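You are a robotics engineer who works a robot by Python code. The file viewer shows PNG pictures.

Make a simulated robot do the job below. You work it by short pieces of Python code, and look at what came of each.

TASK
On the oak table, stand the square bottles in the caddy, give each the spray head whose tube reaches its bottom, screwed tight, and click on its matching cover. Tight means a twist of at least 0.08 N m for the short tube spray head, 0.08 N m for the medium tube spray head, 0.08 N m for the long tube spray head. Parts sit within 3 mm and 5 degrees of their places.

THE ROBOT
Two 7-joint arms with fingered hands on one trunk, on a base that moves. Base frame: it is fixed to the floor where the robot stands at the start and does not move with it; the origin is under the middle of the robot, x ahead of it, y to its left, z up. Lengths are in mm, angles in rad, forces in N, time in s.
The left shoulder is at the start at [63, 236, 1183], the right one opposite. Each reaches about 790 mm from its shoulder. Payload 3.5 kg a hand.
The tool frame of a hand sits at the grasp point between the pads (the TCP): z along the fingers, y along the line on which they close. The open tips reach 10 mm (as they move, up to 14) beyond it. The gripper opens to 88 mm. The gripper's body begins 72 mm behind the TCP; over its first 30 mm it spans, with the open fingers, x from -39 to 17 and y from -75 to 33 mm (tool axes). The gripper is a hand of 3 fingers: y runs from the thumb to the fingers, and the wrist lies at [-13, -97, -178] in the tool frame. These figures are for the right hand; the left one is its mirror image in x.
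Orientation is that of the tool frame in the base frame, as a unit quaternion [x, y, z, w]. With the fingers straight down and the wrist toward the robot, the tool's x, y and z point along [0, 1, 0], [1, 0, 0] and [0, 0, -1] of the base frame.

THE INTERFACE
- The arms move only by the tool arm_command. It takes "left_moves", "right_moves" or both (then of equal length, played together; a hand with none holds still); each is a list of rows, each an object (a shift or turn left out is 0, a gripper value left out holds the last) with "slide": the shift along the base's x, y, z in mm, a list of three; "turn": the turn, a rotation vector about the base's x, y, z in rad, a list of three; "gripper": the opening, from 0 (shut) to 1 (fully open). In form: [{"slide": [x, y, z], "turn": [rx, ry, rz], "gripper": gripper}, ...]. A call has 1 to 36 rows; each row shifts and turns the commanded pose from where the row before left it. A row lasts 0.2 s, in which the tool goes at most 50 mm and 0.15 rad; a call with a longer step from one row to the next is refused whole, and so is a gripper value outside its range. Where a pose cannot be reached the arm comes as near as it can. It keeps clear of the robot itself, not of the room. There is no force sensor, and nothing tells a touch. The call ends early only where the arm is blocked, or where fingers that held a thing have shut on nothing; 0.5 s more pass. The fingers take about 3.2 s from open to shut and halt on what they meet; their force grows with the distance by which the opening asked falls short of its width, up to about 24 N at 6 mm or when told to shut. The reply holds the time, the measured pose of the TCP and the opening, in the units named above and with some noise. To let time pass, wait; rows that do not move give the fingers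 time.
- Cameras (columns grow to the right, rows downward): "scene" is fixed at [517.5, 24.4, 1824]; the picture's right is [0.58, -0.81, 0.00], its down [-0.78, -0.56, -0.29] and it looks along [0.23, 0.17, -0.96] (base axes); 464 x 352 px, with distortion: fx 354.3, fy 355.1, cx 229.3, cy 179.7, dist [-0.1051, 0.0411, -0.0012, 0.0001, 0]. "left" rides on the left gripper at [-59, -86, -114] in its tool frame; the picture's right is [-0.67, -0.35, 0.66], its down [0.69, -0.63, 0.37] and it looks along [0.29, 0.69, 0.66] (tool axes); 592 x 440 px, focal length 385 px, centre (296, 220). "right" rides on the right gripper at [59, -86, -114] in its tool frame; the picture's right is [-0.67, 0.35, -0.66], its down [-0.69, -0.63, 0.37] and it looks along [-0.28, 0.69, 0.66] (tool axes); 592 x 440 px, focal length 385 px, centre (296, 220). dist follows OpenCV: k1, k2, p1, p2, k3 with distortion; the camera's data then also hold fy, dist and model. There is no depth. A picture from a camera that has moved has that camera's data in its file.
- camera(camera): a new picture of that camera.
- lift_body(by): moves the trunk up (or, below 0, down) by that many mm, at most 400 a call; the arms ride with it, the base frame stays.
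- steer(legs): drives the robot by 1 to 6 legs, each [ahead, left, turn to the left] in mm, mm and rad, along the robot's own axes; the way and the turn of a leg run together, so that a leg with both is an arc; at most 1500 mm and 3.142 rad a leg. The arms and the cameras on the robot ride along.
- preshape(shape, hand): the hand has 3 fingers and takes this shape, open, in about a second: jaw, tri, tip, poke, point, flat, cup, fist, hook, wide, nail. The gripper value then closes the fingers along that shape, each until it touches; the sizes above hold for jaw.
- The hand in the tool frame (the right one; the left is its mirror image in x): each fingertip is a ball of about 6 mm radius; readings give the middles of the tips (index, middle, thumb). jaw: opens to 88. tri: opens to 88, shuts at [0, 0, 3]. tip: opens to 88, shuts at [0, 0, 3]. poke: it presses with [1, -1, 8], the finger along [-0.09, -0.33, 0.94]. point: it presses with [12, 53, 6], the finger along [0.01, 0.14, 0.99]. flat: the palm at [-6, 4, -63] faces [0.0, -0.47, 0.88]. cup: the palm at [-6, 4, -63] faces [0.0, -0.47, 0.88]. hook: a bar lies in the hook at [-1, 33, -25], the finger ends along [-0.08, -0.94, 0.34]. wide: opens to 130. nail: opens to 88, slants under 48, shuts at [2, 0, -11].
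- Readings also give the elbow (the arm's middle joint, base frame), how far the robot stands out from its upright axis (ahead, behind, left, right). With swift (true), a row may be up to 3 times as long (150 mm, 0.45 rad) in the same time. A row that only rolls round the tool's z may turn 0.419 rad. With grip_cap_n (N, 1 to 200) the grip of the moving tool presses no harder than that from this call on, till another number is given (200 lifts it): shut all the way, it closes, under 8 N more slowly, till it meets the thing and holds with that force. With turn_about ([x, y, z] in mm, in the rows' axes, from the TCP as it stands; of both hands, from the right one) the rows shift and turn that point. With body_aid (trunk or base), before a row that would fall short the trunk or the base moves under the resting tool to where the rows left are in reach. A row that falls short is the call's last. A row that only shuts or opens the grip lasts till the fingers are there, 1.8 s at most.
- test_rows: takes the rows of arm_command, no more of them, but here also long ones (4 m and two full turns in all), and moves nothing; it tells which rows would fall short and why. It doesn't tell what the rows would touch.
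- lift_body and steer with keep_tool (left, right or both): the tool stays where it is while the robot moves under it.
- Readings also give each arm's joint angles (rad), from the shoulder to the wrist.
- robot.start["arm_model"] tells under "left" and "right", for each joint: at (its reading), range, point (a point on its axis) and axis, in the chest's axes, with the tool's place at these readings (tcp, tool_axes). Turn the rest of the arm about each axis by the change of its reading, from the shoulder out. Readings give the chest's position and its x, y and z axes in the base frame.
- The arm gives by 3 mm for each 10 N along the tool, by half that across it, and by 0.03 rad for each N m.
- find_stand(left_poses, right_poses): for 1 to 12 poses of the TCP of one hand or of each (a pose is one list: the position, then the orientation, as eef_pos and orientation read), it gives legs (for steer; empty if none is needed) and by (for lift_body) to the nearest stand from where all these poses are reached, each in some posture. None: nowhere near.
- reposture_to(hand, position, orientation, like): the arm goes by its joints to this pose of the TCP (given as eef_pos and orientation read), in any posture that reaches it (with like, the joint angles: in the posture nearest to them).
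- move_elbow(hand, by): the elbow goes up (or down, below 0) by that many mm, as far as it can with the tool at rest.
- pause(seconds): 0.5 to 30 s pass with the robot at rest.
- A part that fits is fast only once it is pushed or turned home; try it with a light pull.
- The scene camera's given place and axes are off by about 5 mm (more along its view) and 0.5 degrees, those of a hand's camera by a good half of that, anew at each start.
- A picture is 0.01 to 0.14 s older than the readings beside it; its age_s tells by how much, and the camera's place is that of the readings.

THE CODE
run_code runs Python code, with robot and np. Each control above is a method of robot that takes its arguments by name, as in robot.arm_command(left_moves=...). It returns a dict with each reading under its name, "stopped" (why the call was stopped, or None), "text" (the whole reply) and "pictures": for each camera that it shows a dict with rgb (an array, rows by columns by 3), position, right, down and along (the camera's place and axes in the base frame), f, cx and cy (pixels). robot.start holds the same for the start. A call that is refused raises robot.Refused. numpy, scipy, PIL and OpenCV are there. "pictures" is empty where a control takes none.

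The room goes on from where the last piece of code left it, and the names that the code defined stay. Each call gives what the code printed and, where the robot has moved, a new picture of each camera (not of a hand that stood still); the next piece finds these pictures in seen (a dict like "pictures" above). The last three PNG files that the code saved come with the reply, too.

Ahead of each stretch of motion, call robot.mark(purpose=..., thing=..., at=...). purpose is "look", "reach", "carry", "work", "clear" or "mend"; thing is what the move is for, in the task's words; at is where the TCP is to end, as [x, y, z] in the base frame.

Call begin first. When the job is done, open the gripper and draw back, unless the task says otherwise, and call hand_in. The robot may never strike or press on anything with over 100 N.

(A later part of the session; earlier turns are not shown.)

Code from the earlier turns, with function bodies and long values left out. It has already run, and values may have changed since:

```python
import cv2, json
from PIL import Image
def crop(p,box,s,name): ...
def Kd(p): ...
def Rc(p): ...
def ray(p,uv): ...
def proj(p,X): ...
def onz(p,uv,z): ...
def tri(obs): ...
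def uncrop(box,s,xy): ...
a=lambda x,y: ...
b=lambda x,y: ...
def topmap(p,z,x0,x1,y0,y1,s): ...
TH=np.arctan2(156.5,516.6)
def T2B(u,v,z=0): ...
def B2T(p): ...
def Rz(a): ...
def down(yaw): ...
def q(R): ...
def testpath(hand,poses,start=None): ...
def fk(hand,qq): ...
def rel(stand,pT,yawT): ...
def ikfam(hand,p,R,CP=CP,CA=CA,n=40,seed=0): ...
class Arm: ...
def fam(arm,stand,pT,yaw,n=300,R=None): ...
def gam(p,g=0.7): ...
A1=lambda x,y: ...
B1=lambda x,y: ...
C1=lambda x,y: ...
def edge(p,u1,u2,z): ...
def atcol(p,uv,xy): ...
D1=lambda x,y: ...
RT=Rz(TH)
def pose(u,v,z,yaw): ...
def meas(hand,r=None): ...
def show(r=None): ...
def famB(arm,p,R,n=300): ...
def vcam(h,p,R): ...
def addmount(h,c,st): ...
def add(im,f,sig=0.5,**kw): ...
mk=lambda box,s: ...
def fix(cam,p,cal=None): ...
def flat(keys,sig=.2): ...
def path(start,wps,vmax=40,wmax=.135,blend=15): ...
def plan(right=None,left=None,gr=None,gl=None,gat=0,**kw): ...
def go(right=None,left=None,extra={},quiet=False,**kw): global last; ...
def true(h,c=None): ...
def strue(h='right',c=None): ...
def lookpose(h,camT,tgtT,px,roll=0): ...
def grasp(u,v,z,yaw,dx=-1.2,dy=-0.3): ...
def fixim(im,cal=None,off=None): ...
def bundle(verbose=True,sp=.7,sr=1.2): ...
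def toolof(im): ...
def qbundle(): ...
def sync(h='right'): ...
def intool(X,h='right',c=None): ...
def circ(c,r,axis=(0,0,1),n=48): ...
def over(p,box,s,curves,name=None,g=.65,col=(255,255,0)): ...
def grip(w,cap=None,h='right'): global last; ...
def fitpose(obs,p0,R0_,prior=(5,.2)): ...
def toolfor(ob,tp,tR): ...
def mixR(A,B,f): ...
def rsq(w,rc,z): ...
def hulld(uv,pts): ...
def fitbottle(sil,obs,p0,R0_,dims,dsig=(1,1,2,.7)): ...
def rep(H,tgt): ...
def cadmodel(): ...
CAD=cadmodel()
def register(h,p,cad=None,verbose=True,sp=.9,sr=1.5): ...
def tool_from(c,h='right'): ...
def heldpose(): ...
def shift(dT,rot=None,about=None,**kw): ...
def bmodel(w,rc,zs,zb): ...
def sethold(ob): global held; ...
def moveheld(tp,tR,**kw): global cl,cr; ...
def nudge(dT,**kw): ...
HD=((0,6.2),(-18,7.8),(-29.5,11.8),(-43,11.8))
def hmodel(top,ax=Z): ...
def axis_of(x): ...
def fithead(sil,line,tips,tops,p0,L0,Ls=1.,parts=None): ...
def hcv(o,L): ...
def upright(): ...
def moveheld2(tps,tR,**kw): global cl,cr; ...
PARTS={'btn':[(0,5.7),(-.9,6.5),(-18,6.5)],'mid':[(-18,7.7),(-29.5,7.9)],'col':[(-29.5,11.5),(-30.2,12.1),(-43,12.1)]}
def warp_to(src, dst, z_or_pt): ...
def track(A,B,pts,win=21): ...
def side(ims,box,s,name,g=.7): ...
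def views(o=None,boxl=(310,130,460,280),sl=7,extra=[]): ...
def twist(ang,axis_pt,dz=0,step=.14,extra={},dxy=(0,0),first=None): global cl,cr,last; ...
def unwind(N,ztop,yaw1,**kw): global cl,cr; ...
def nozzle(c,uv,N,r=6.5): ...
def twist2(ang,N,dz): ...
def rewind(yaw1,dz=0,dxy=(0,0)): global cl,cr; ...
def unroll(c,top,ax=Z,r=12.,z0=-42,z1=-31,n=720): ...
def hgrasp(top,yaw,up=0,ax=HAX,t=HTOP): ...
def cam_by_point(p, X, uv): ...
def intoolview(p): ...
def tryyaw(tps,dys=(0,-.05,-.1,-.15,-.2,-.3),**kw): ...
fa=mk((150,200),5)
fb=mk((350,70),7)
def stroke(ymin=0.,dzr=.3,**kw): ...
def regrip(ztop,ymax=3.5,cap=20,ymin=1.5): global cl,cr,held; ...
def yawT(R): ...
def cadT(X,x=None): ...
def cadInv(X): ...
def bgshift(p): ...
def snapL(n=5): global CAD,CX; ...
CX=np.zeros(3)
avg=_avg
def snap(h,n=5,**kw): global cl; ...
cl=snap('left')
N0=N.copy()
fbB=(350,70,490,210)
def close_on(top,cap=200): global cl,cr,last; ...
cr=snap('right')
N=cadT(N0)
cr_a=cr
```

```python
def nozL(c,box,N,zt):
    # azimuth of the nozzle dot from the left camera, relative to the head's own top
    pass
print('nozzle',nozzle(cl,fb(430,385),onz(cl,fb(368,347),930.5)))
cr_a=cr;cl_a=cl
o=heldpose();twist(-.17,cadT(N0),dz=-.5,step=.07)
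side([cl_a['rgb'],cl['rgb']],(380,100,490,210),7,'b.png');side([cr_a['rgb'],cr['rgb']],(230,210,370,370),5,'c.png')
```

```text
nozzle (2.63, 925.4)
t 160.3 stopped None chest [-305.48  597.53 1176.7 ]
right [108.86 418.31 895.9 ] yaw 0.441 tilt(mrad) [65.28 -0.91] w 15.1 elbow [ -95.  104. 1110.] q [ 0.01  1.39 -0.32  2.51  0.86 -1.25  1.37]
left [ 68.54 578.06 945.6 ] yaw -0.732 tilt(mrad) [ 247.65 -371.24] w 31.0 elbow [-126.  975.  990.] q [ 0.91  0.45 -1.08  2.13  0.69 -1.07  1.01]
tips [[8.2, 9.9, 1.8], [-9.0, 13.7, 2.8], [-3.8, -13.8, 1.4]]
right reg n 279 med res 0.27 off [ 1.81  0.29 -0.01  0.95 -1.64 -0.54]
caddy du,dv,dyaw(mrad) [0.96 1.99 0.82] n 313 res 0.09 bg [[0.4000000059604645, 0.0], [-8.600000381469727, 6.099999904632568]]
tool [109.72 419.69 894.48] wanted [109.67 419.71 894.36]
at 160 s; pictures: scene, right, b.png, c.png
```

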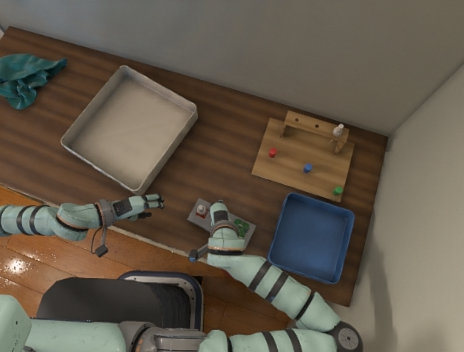

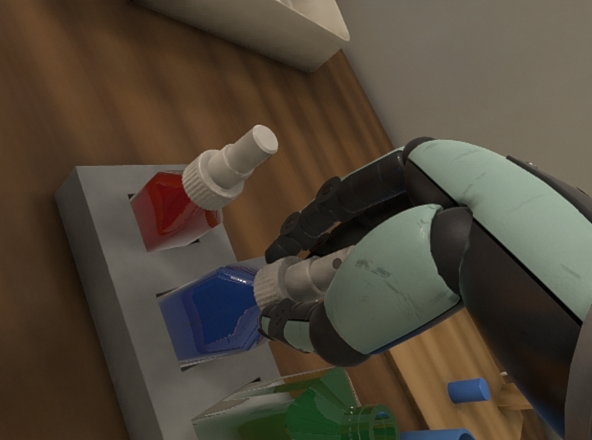

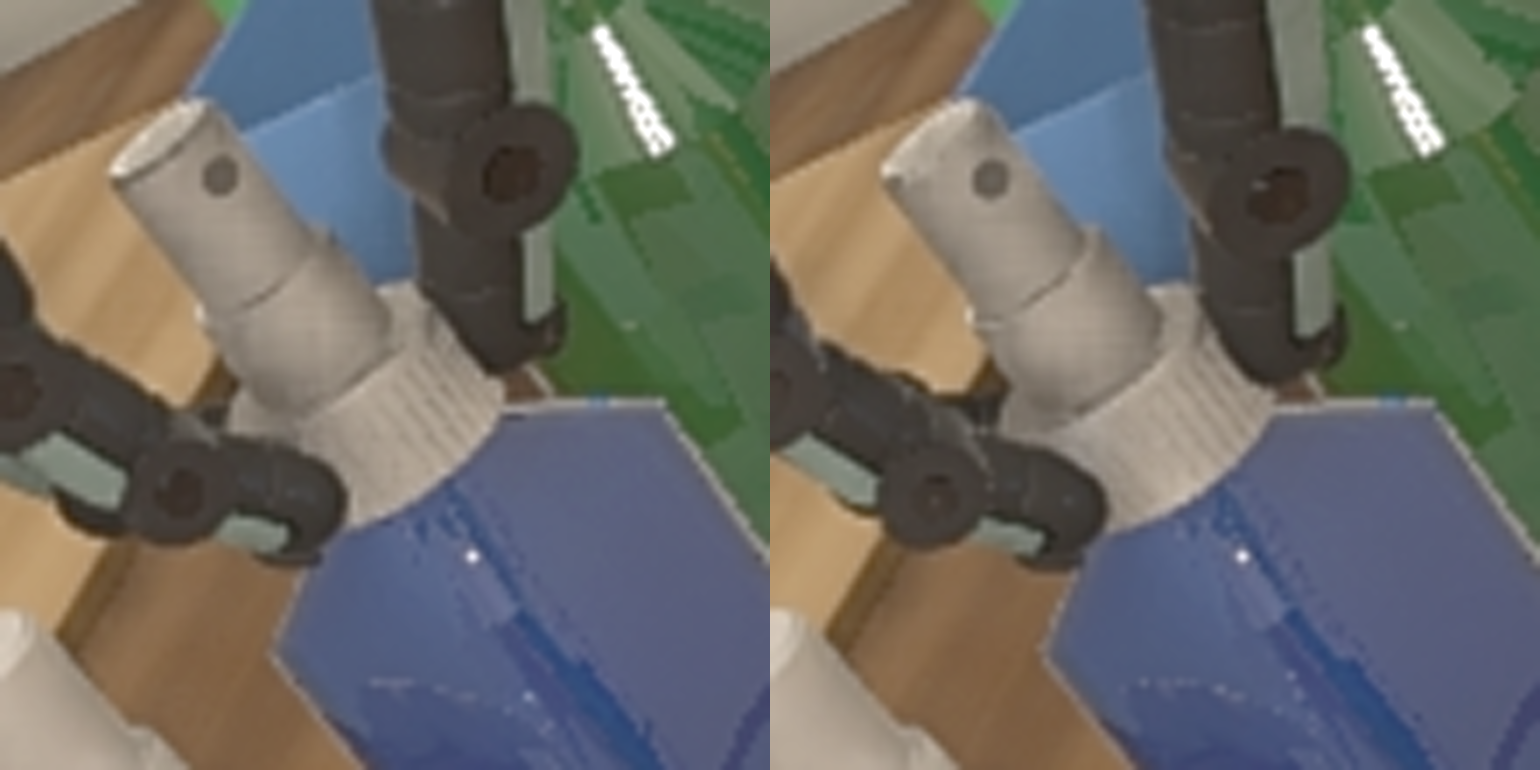

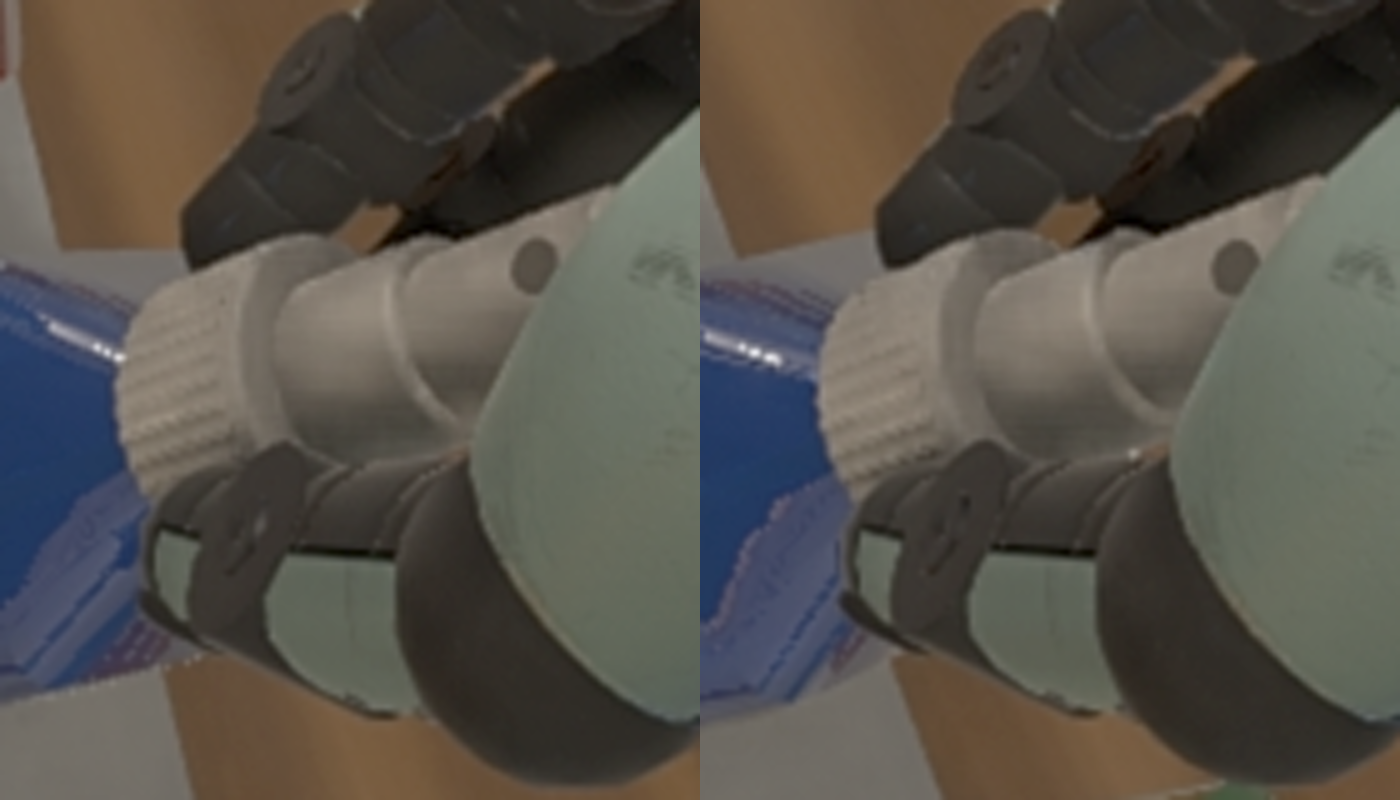

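```python
import inspect
cr=snap('right');cl=snap('left');show()
print(fbB if not callable(fbB) else 'callable', HD, PARTS)
Image.fromarray(cv2.resize(gam(cr,.7),None,fx=2,fy=2,interpolation=cv2.INTER_CUBIC)).save('a.png')
Image.fromarray(cv2.resize(gam(cl,.7),None,fx=2,fy=2,interpolation=cv2.INTER_CUBIC)).save('b.png')
sc=avg('scene',5);Image.fromarray(cv2.resize(gam(sc,.8),None,fx=2.5,fy=2.5,interpolation=cv2.INTER_CUBIC)).save('c.png')
```

```text
right reg n 276 med res 0.27 off [ 1.8   0.29  0.    0.94 -1.61 -0.56]
caddy du,dv,dyaw(mrad) [0.96 1.99 0.83] n 313 res 0.09 bg [[1.100000023841858, 0.10000000149011612], [-15.5, 11.300000190734863]]
t 160.3 stopped None chest [-305.48  597.53 1176.7 ]
right [108.86 418.31 895.9 ] yaw 0.441 tilt(mrad) [65.28 -0.91] w 15.1 elbow [ -95.  104. 1110.] q [ 0.01  1.39 -0.32  2.51  0.86 -1.25  1.37]
left [ 68.54 578.06 945.6 ] yaw -0.732 tilt(mrad) [ 247.65 -371.24] w 31.0 elbow [-126.  975.  990.] q [ 0.91  0.45 -1.08  2.13  0.69 -1.07  1.01]
tips [[8.2, 9.9, 1.8], [-9.0, 13.7, 2.8], [-3.8, -13.8, 1.4]]
(350, 70, 490, 210) ((0, 6.2), (-18, 7.8), (-29.5, 11.8), (-43, 11.8)) {'btn': [(0, 5.7), (-0.9, 6.5), (-18, 6.5)], 'mid': [(-18, 7.7), (-29.5, 7.9)], 'col': [(-29.5, 11.5), (-30.2, 12.1), (-43, 12.1)]}
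at 160 s; pictures: a.png, b.png, c.png
```

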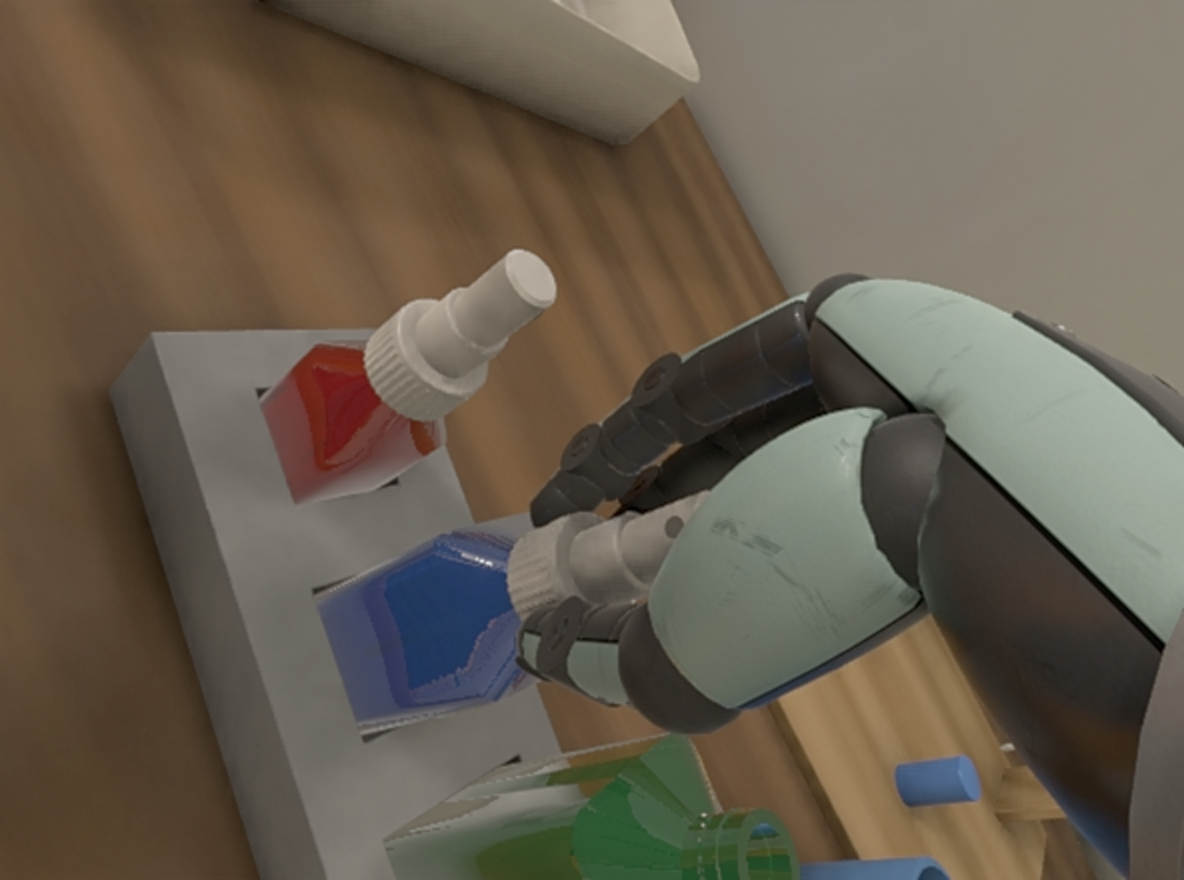

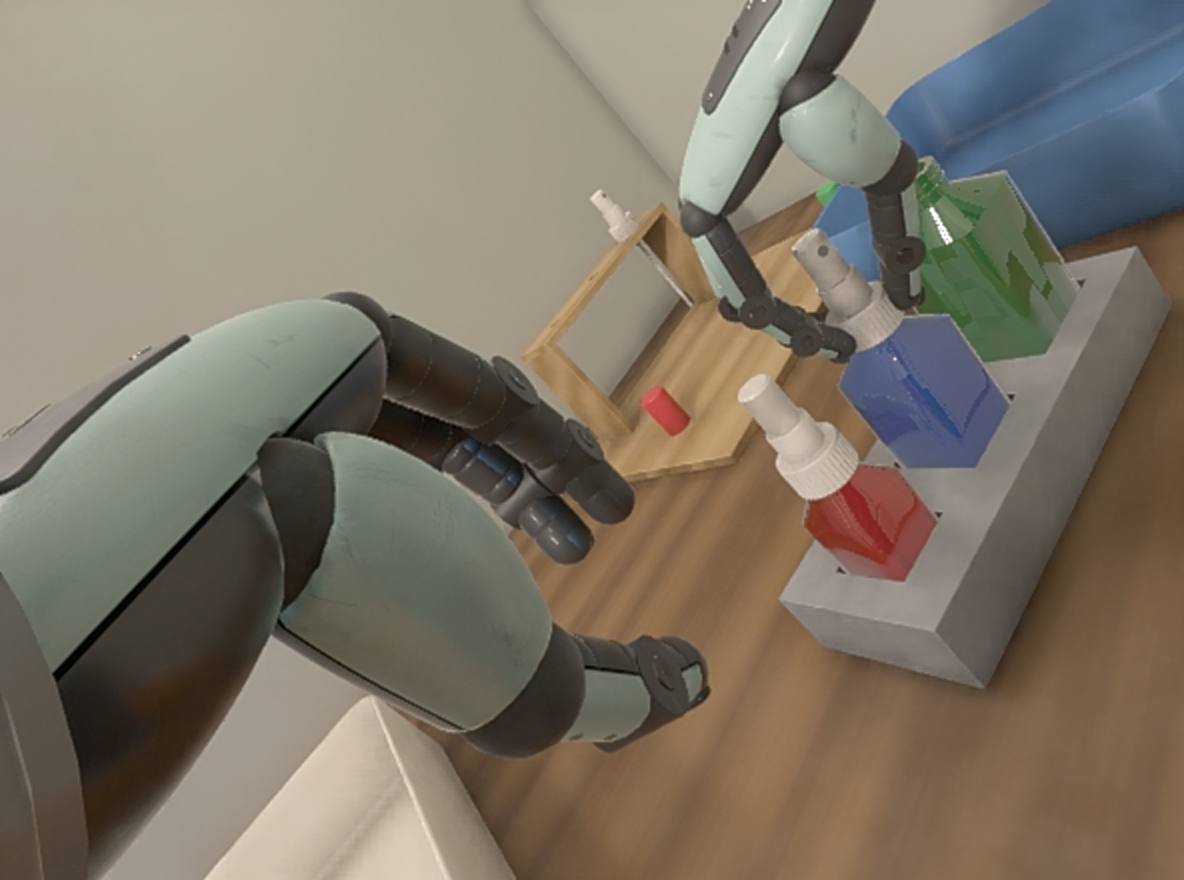

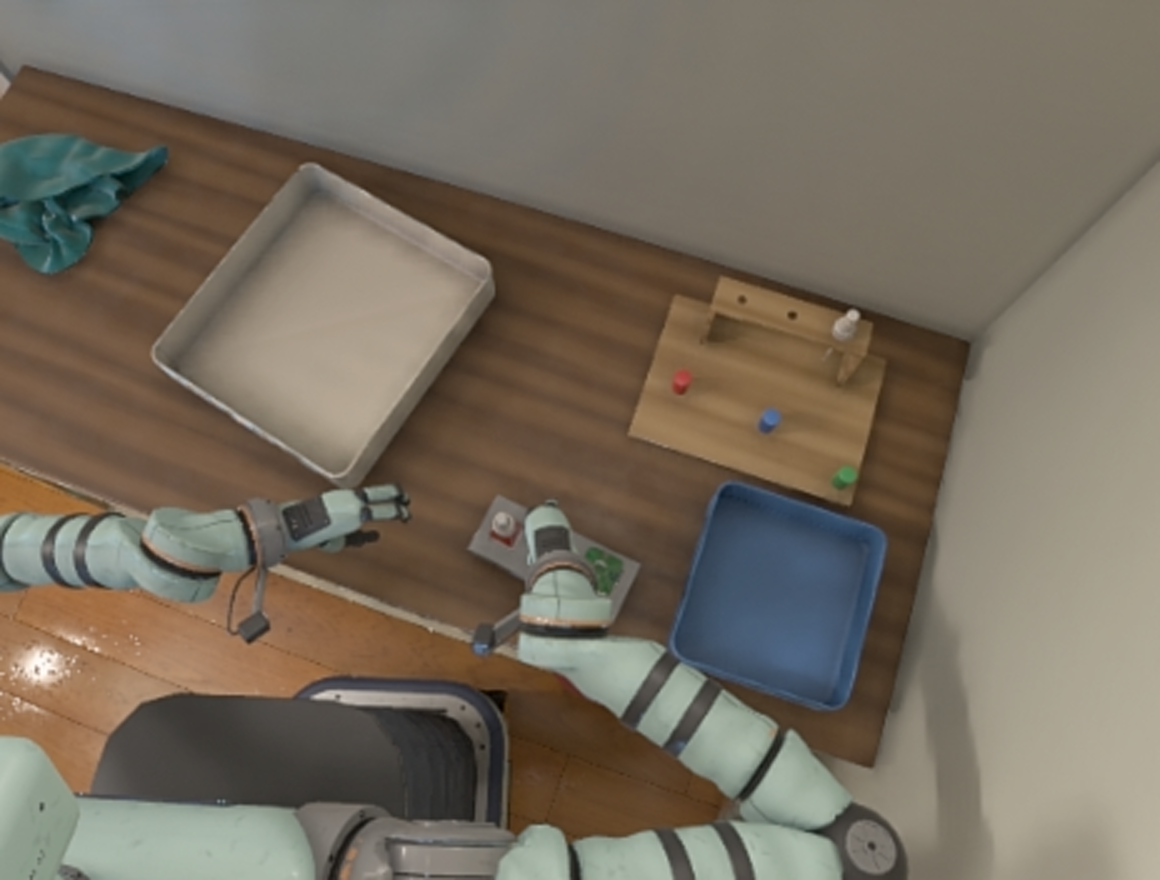

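```python
N=cadT(N0); print(B2T(N), B2T(heldpose()[0]))
Lb0=cl; Rb0=cr
robot.mark(purpose='work',thing='medium tube spray head',at=[float(N[0]),float(N[1]),895.5])
print(regrip(928.5,ymax=1.5,ymin=1.1))
print(nozzle(cl,(411.3,125.3),N))
side([Lb0,cl],(370,90,520,250),5,'b.png'); over(cr,(130,180,390,400),4,hmodel(np.r_[N[:2],928.7]),'a.png')
```

```text
[109.56 419.39 896.4 ] [109.42 418.84 927.11]
t 161.7 stopped None chest [-305.86  596.6  1175.8 ]
right [109.95 417.45 892.8 ] yaw 0.430 tilt(mrad) [66.76 -2.57] w 33.8 elbow [ -93.  105. 1106.] q [ 0.01  1.38 -0.33  2.51  0.85 -1.27  1.38]
left [ 68.62 577.62 945.6 ] yaw -0.732 tilt(mrad) [ 249.5  -370.69] w 31.0 elbow [-126.  975.  990.] q [ 0.91  0.45 -1.08  2.13  0.69 -1.07  1.01]
tips [[4.5, 24.4, 3.0], [-10.0, 23.6, 2.0], [-0.6, -23.0, 3.7]]
right reg n 257 med res 0.26 off [-0.55 -0.35  1.98  1.38 -2.01 -1.21]
t 163.8 stopped None chest [-305.41  596.36 1175.8 ]
right [107.53 419.44 895.3 ] yaw 1.498 tilt(mrad) [33.8  50.62] w 34.7 elbow [ -63.  107. 1181.] q [ 0.27  1.63 -0.56  2.18  2.08 -0.72 -0.66]
left [ 68.78 577.46 945.6 ] yaw -0.729 tilt(mrad) [ 250.1  -370.44] w 31.0 elbow [-126.  975.  990.] q [ 0.91  0.45 -1.08  2.13  0.69 -1.07  1.01]
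tips [[4.5, 24.4, 3.0], [-10.0, 23.6, 2.0], [0.4, -24.4, 3.0]]
right reg n 226 med res 0.30 off [ 0.53 -0.91  0.34 -2.47 -0.34 -0.25]
caddy du,dv,dyaw(mrad) [0.82 2.51 1.56] n 315 res 0.09 bg [[-0.10000000149011612, 0.0], [-58.099998474121094, 36.29999923706055]]
top in tool [ -1.64   0.03 -33.32]
[-0.14 -1.27 -0.72]
(2.67, 925.3)
at 164 s; pictures: scene, right, b.png, a.png
```

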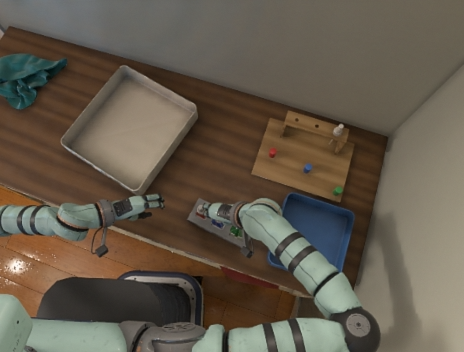

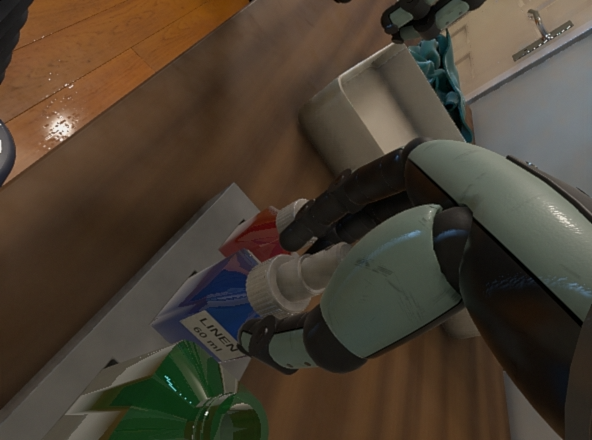

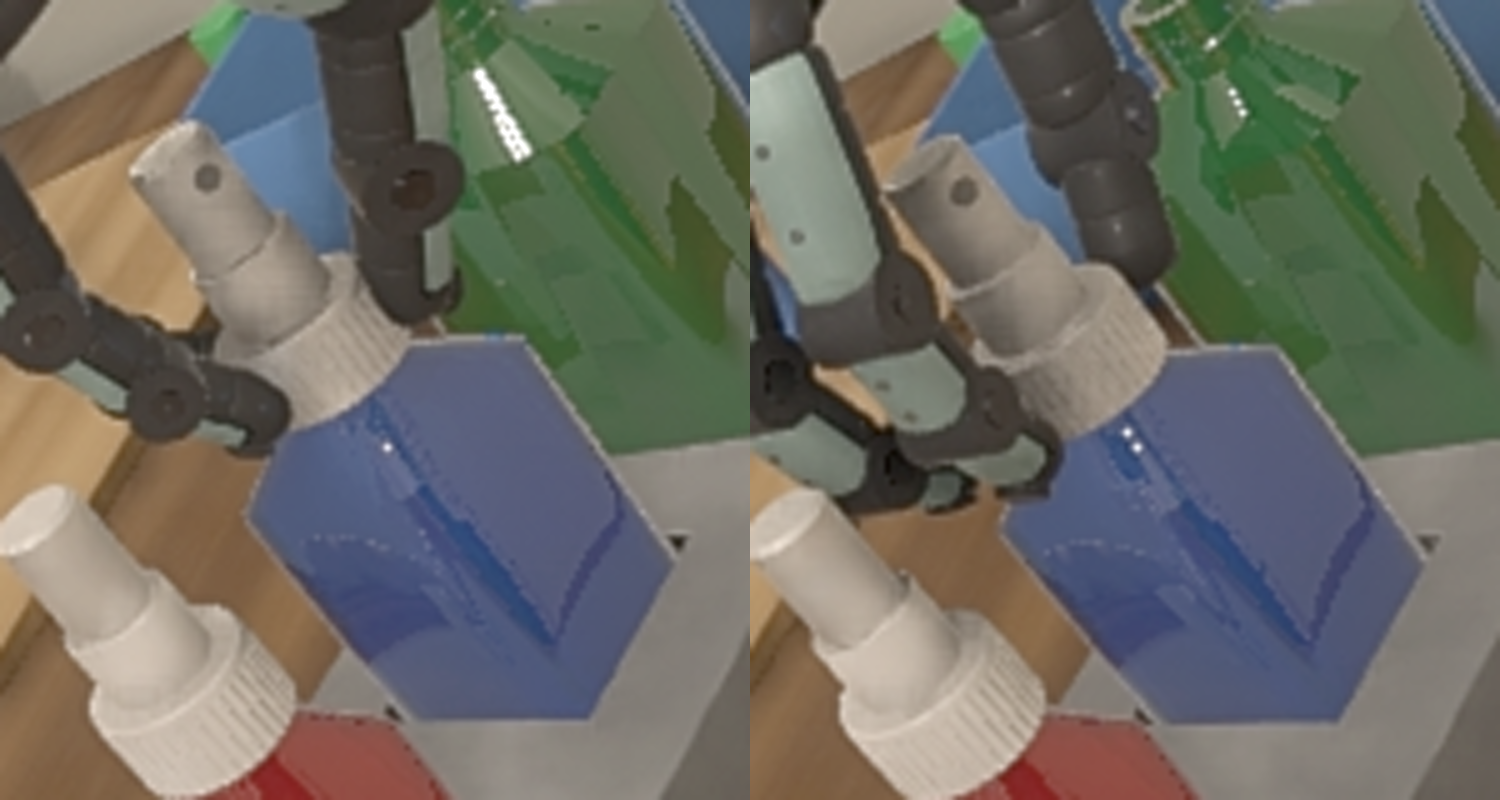

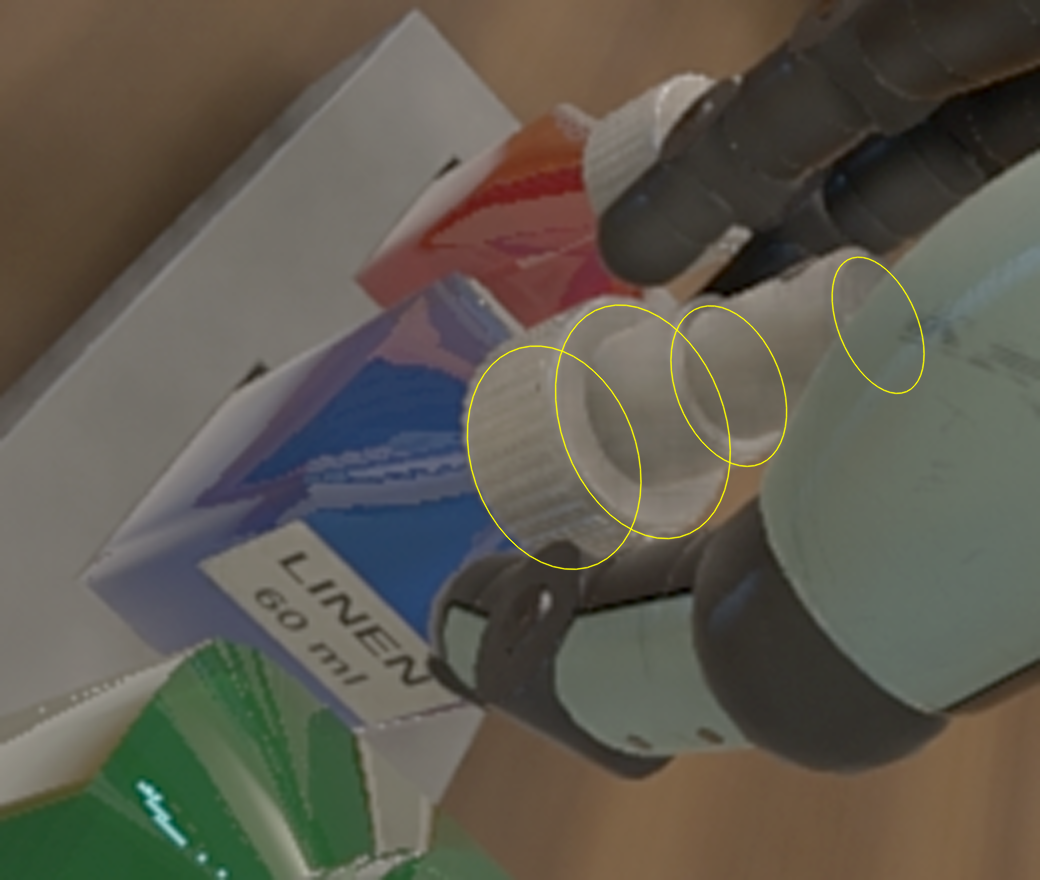

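```python
N=cadT(N0); fz=mk((370,90),5)
print('nozzle before',nozzle(cl,fz([(213,191)])[0],N)); Lb1=cl
close_on(np.r_[N[:2],928.5]); Lb2=cl
o=heldpose(); piv=o[0]-36*o[1][:,2]
twist(-.4,piv,dz=-1.0,step=.08,dxy=.7*(RT.T@(N-piv))[:2]); Lb3=cl
side([Lb1,Lb2,Lb3],(370,90,500,250),4,'b.png')
```

```text
Traceback (most recent call last):
  File "code82", line 2, in <module>
    print('nozzle before',nozzle(cl,fz([(213,191)])[0],N)); Lb1=cl
                                    ~~^^^^^^^^^^^^^
TypeError: <lambda>.<locals>.<lambda>() missing 1 required positional argument: 'y'
at 164 s; pictures: none, as the robot has not moved
```

```python
print('nozzle before',nozzle(cl,fz(213,191),N)); Lb1=cl
close_on(np.r_[N[:2],928.5]); Lb2=cl
o=heldpose(); piv=o[0]-36*o[1][:,2]
twist(-.4,piv,dz=-1.0,step=.08,dxy=.7*(RT.T@(N-piv))[:2]); Lb3=cl
side([Lb1,Lb2,Lb3],(370,90,500,250),4,'b.png')
```

```text
nozzle before (2.62, 923.7)
right reg n 218 med res 0.19 off [ 2.16  0.47  0.95  0.08 -0.86 -2.83]
caddy du,dv,dyaw(mrad) [0.8  2.56 1.83] n 313 res 0.09 bg [[-0.10000000149011612, 0.0], [-53.20000076293945, 32.0]]
t 165.2 stopped None chest [-305.41  596.36 1175.8 ]
right [107.23 419.84 895.5 ] yaw 1.496 tilt(mrad) [33.13 46.66] w 15.9 elbow [ -62.  106. 1179.] q [ 0.26  1.64 -0.56  2.18  2.08 -0.72 -0.66]
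left [ 68.84 577.34 945.6 ] yaw -0.732 tilt(mrad) [ 249.89 -372.41] w 31.0 elbow [-126.  975.  990.] q [ 0.91  0.45 -1.08  2.13  0.69 -1.07  1.01]
tips [[4.9, 12.5, 2.6], [-9.3, 13.5, 2.7], [-0.6, -14.6, 2.4]]
low end off [ -1.14   0.64 -11.52] yaw 2.069 up [-0.4   5.13]
t 166.9 stopped None chest [-305.75  596.99 1175.9 ]
right [108.36 420.13 895.8 ] yaw 1.107 tilt(mrad) [54.87 40.52] w 13.4 elbow [ -71.  107. 1205.] q [ 0.21  1.72 -0.59  2.32  1.37 -0.47  0.18]
left [ 68.39 577.89 945.7 ] yaw -0.731 tilt(mrad) [ 250.29 -372.56] w 31.0 elbow [-126.  975.  990.] q [ 0.91  0.45 -1.08  2.13  0.69 -1.07  1.01]
tips [[3.8, 10.1, 1.4], [-9.3, 13.5, 2.7], [-7.3, -16.9, 1.9]]
right reg n 215 med res 0.14 off [ 1.64 -1.39  0.11  1.26 -0.67 -0.76]
caddy du,dv,dyaw(mrad) [ 1.3   2.09 -4.3 ] n 313 res 0.09 bg [[1.2000000476837158, 0.20000000298023224], [-34.5, 22.0]]
tool [109.29 420.22 896.2 ] wanted [108.83 420.81 894.23]
at 167 s; pictures: scene, right, b.png
```

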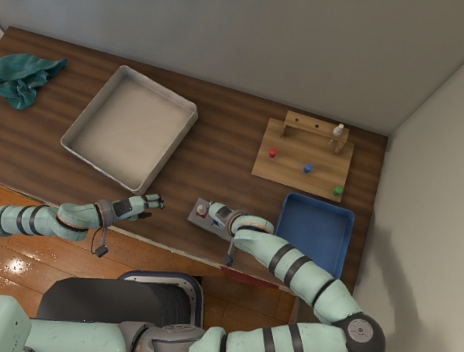

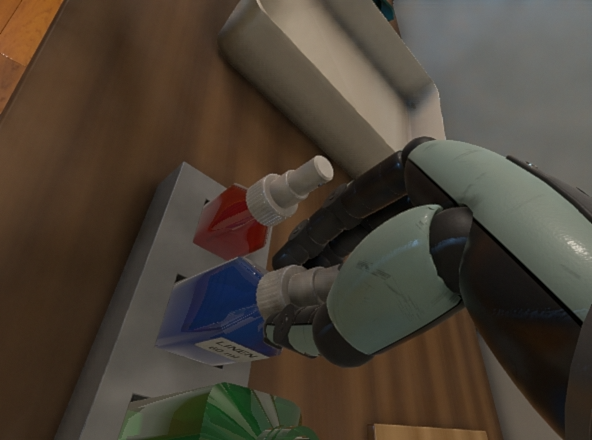

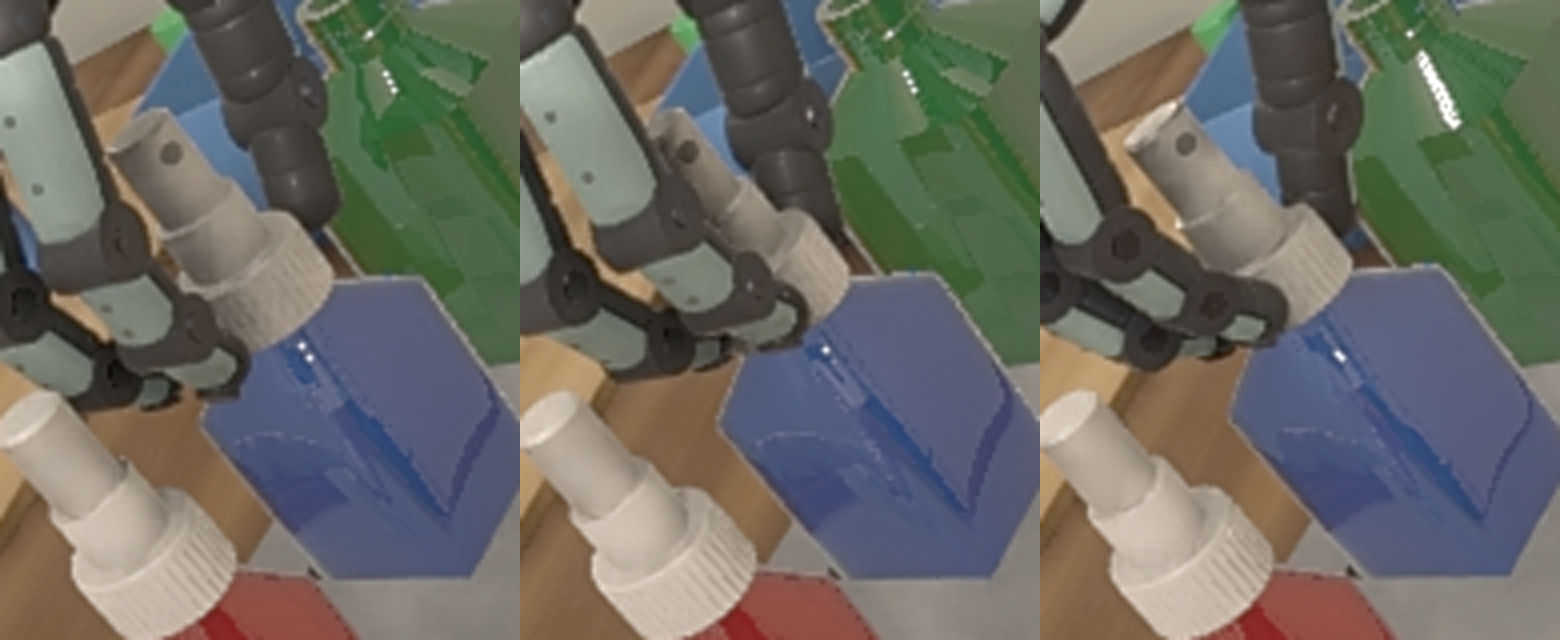

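```python
N=cadT(N0)
over(cr,(130,200,370,400),5,hmodel(np.r_[N[:2],928.7]),'a.png')
Image.fromarray(np.hstack([over(c,(385,105,465,190),10,hmodel(np.r_[N[:2],928.7])) for c in (Lb1,Lb3)])).save('b.png')
```

```text
at 167 s; pictures: a.png, b.png
```

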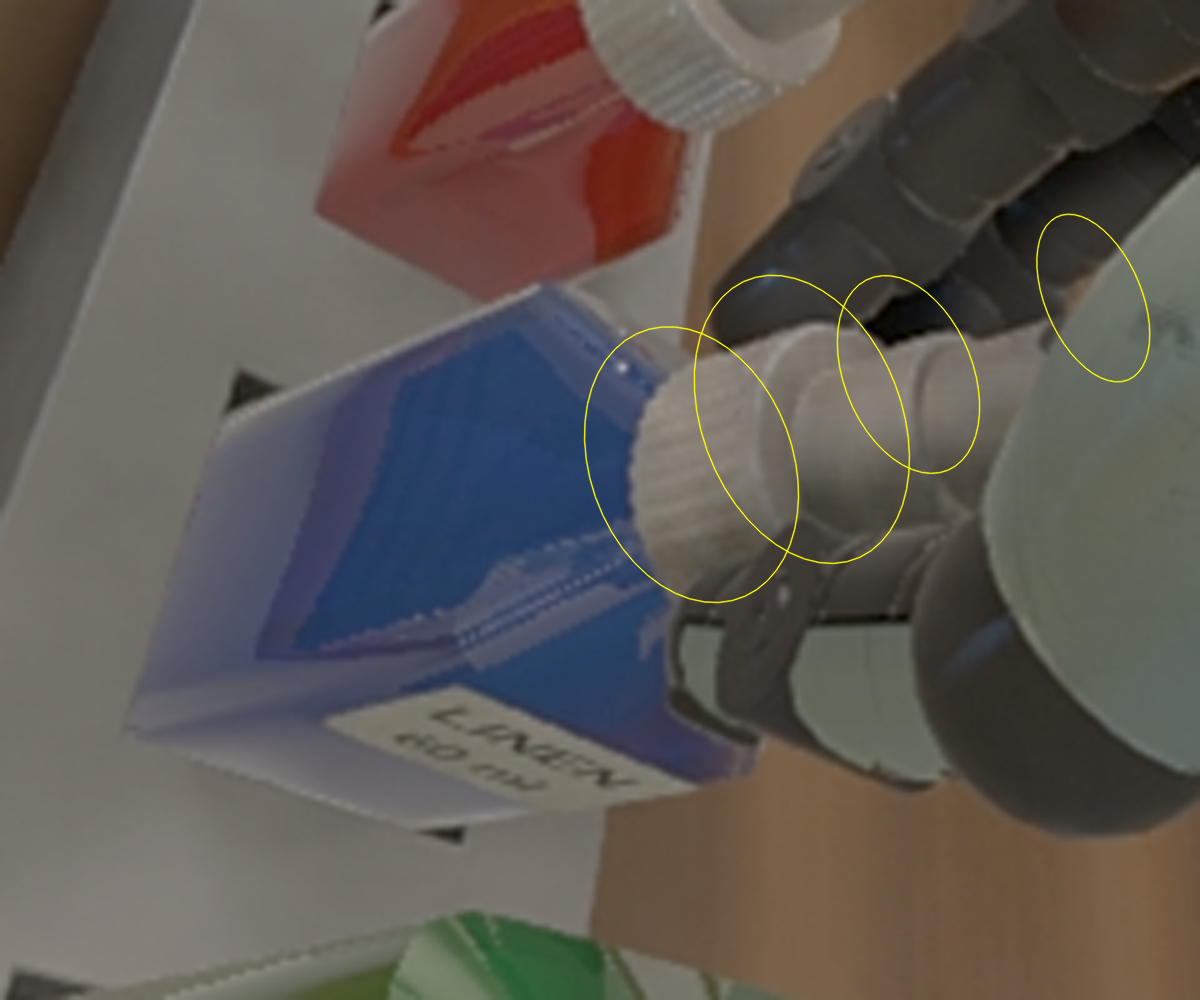

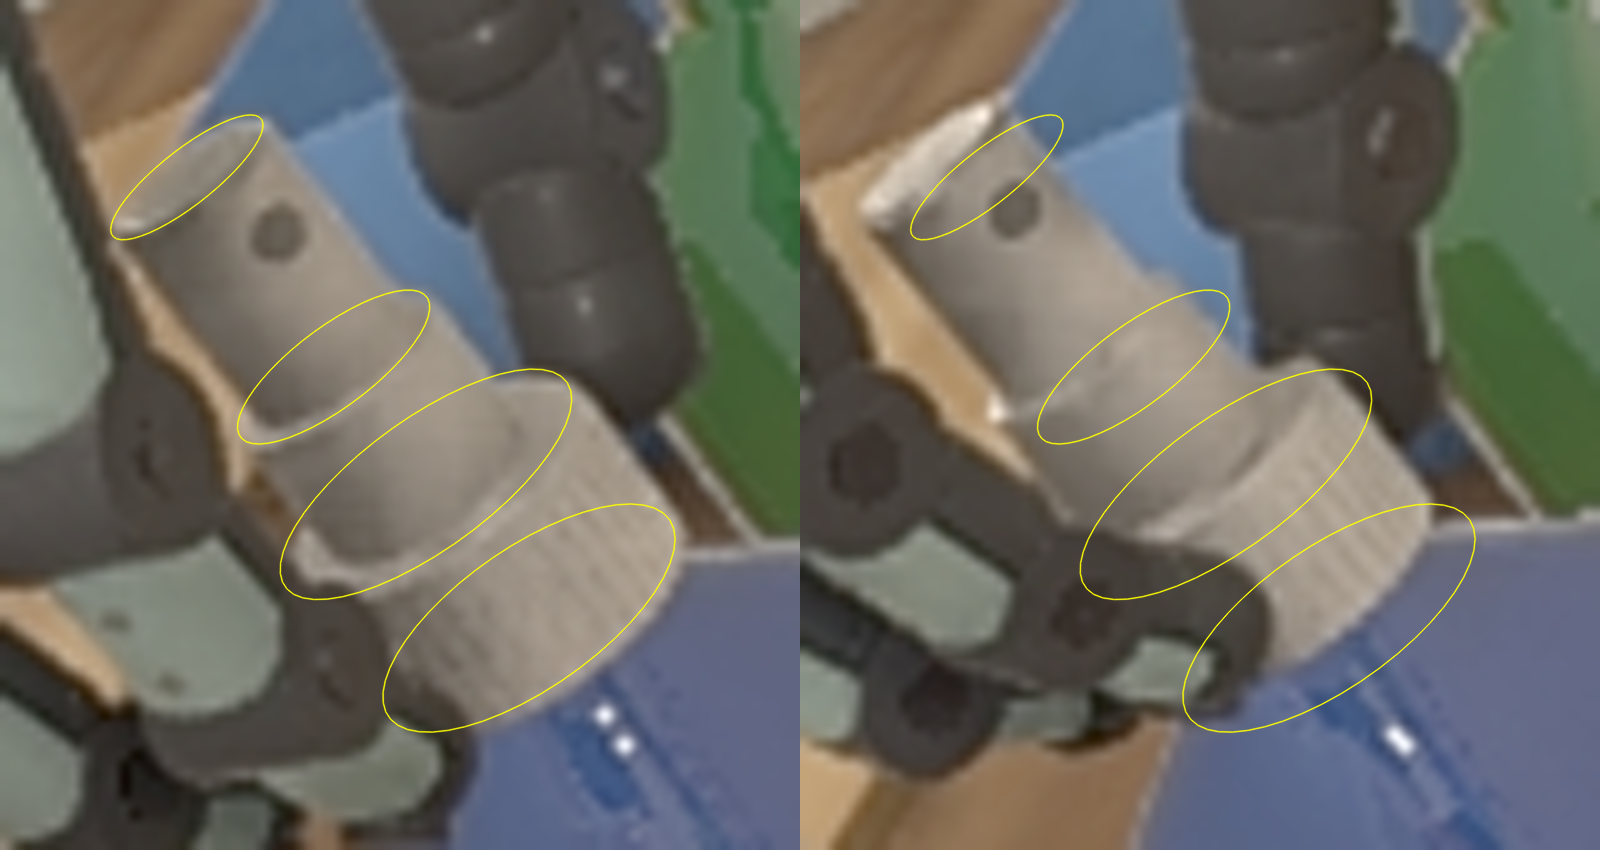

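```python
f1=mk((130,200),5);f2=mk((385,105),10)
P=lambda f,l:[f(*x) for x in l]
ob=fithead([(cr,'col',P(f1,[(632,480),(645,410),(690,365),(740,345),(820,323),(650,550)])),(cr,'btn',P(f1,[(1010,333)])),(cr,'mid',P(f1,[(900,342),(940,334)])),
 (cl,'btn',P(f2,[(80,255),(180,375),(250,150),(330,255)])),(cl,'col',P(f2,[(505,357),(600,465),(630,520),(570,620),(480,678)]))],[],[],[(cl,f2(128,162))],np.r_[N[:2],928.7],100)
p,R=tool_from(cr); print('N',B2T(N),'collar mid in tool',R.T@(ob[0]-36*ob[1][:,2]-p))
```

```text
top [116.44 415.17 929.48] collar bottom [114.07 416.89 886.58] tip [110.94 419.17 829.72] tilt [ 55.1  -40.16] L 100.0 sd [0.18 0.14 0.13] [6.31 5.6 ] 
res [ 0.1  0.1 -0.2  0.1 -0.6 -0.6 -0.8  1.   0.2  0.2  0.1  0.4  0.1  0.3 -0.   0.1  0.9  0.2  0.4  0.3]
N [109.92 419.49 896.4 ] collar mid in tool [-6.16 -1.08  2.75]
at 167 s; pictures: none, as the robot has not moved
```

```python
piv=ob[0]-36*ob[1][:,2]
twist(.27,piv,dz=.5,step=.1,dxy=(-1.8,1.5)); Lb4=cl
def sq(c,w,z,yaw): 
    return np.array([[c[0],c[1],z]])+np.array([[1,1,0],[1,-1,0],[-1,-1,0],[-1,1,0],[1,1,0]])*w/2@Rz(TH+yaw).T
print({k:B2T(v[0]) for k,v in CAD.items()})
N=cadT(N0)
over(cr,(130,200,370,400),5,hmodel(np.r_[N[:2],928.7]),'a.png')
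Image.fromarray(np.hstack([over(c,(385,105,515,250),6,hmodel(np.r_[N[:2],928.7])) for c in (Lb1,Lb4)])).save('b.png')
```

```text
t 168.0 stopped None chest [-303.8   595.14 1176.8 ]
right [106.07 420.51 895.9 ] yaw 1.378 tilt(mrad) [43.11 49.01] w 13.5 elbow [ -64.  108. 1196.] q [ 0.28  1.69 -0.61  2.24  1.93 -0.57 -0.5 ]
left [ 69.12 577.57 945.4 ] yaw -0.731 tilt(mrad) [ 248.44 -374.68] w 31.0 elbow [-126.  975.  990.] q [ 0.91  0.45 -1.08  2.13  0.69 -1.07  1.01]
tips [[7.7, 12.4, 3.0], [-8.6, 12.6, 2.6], [2.0, -13.9, 2.5]]
right reg n 204 med res 0.16 off [ 1.15  0.59  1.34 -0.37 -1.05 -2.77]
caddy du,dv,dyaw(mrad) [ 0.84  2.15 -4.38] n 312 res 0.10 bg [[-0.0, -0.0], [-53.70000076293945, 33.400001525878906]]
tool [106.9  421.44 895.37] wanted [106.71 420.21 896.7 ]
{'o': array([157.77, 500.36, 831.85]), 's': array([135.42, 487.13, 831.85]), 'm': array([130.58, 435.27, 831.85]), 'l': array([124.9 , 377.79, 831.85])}
at 168 s; pictures: scene, right, a.png, b.png
```

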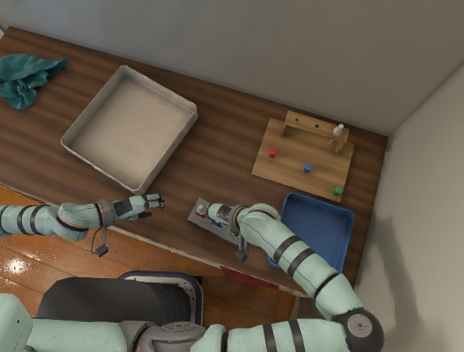

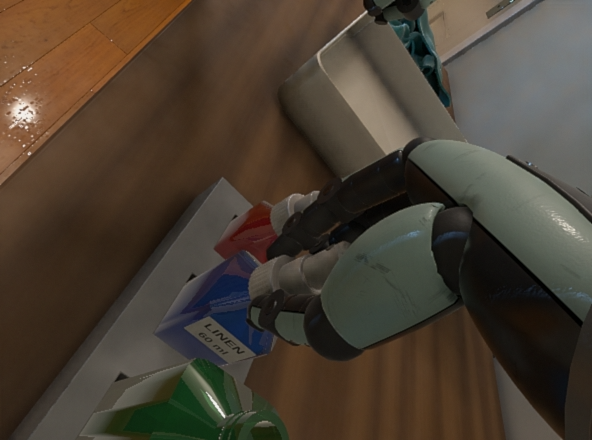

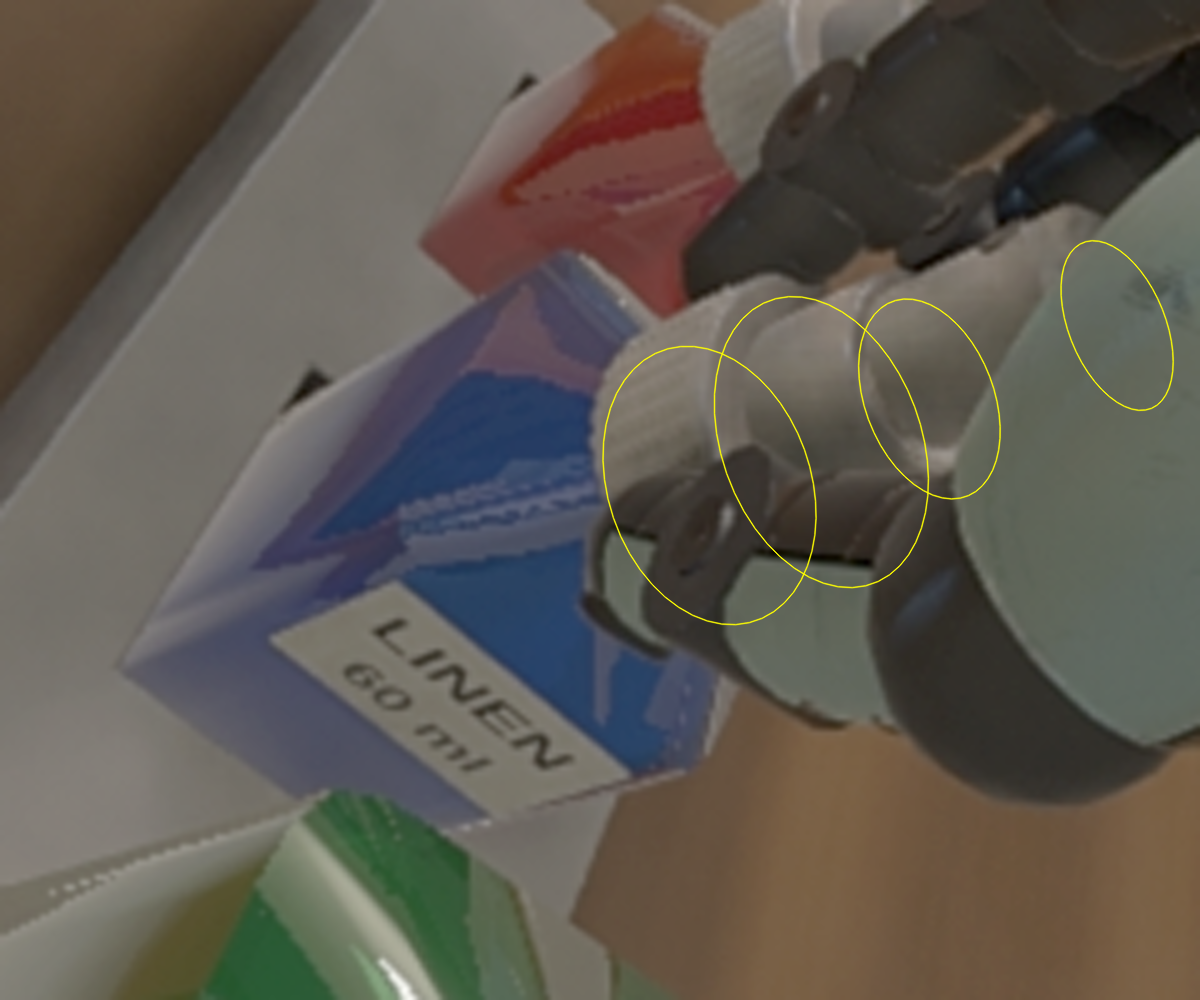

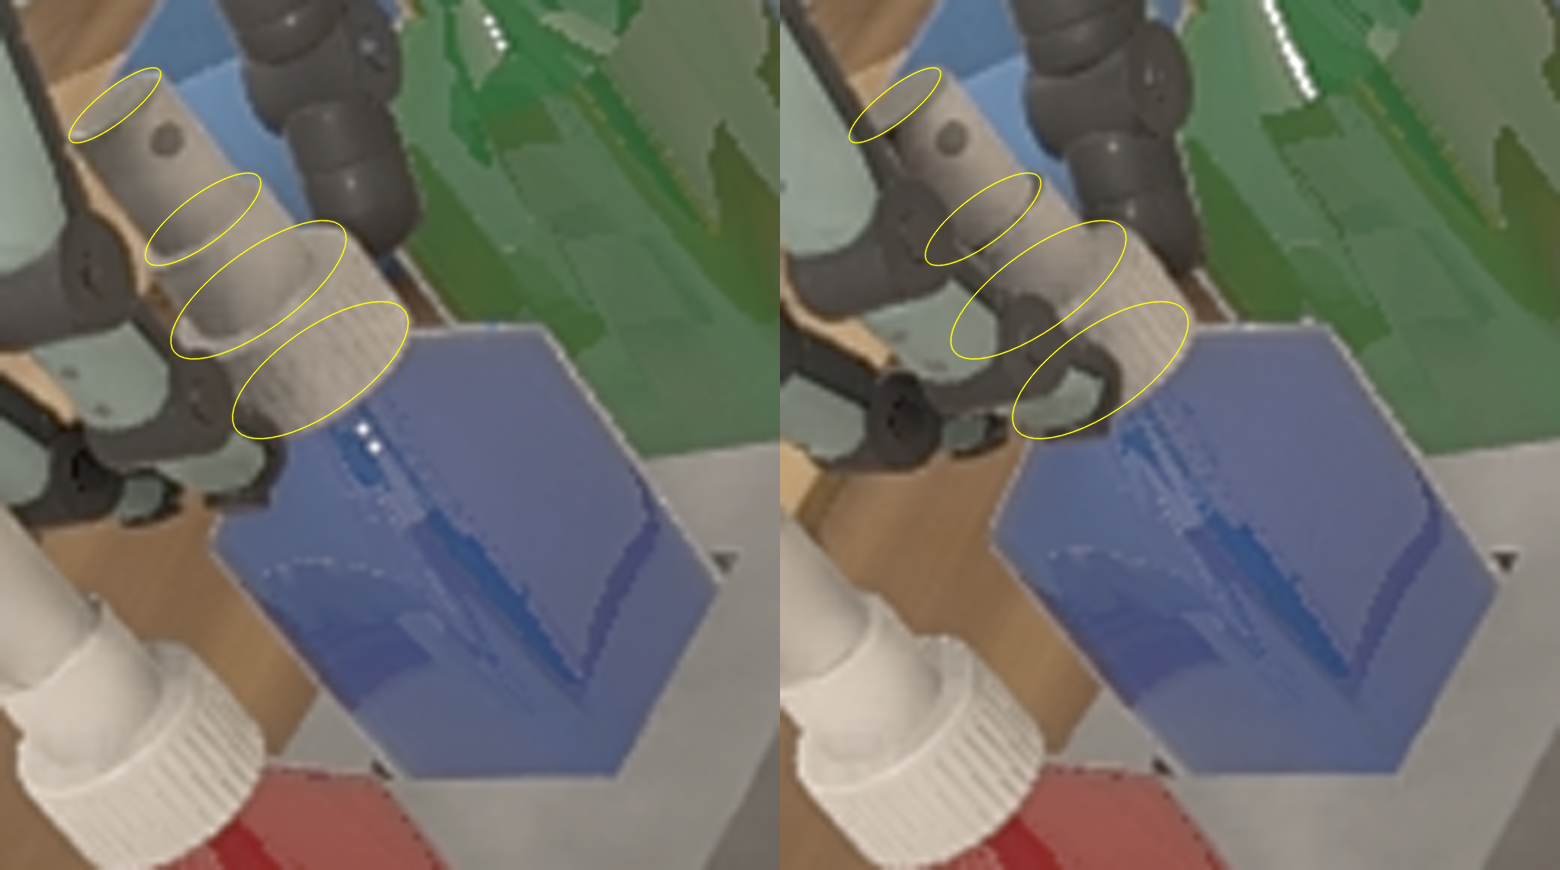

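```python
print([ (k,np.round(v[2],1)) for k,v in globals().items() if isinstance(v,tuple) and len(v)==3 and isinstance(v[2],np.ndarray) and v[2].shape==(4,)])
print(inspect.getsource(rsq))
cad=[np.vstack([v,v[:1]]) for v in CAD.values()]
over(cr,(140,235,290,385),8,cad,'a.png');over(cl,(410,145,515,245),10,cad,'b.png')
```

```text
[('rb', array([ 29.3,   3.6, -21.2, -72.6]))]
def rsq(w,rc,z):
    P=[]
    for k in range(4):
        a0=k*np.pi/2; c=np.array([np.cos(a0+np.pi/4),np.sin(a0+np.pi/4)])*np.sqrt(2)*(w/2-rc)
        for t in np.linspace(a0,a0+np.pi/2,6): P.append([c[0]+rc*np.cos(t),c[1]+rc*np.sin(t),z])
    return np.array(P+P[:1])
at 168 s; pictures: a.png, b.png
```

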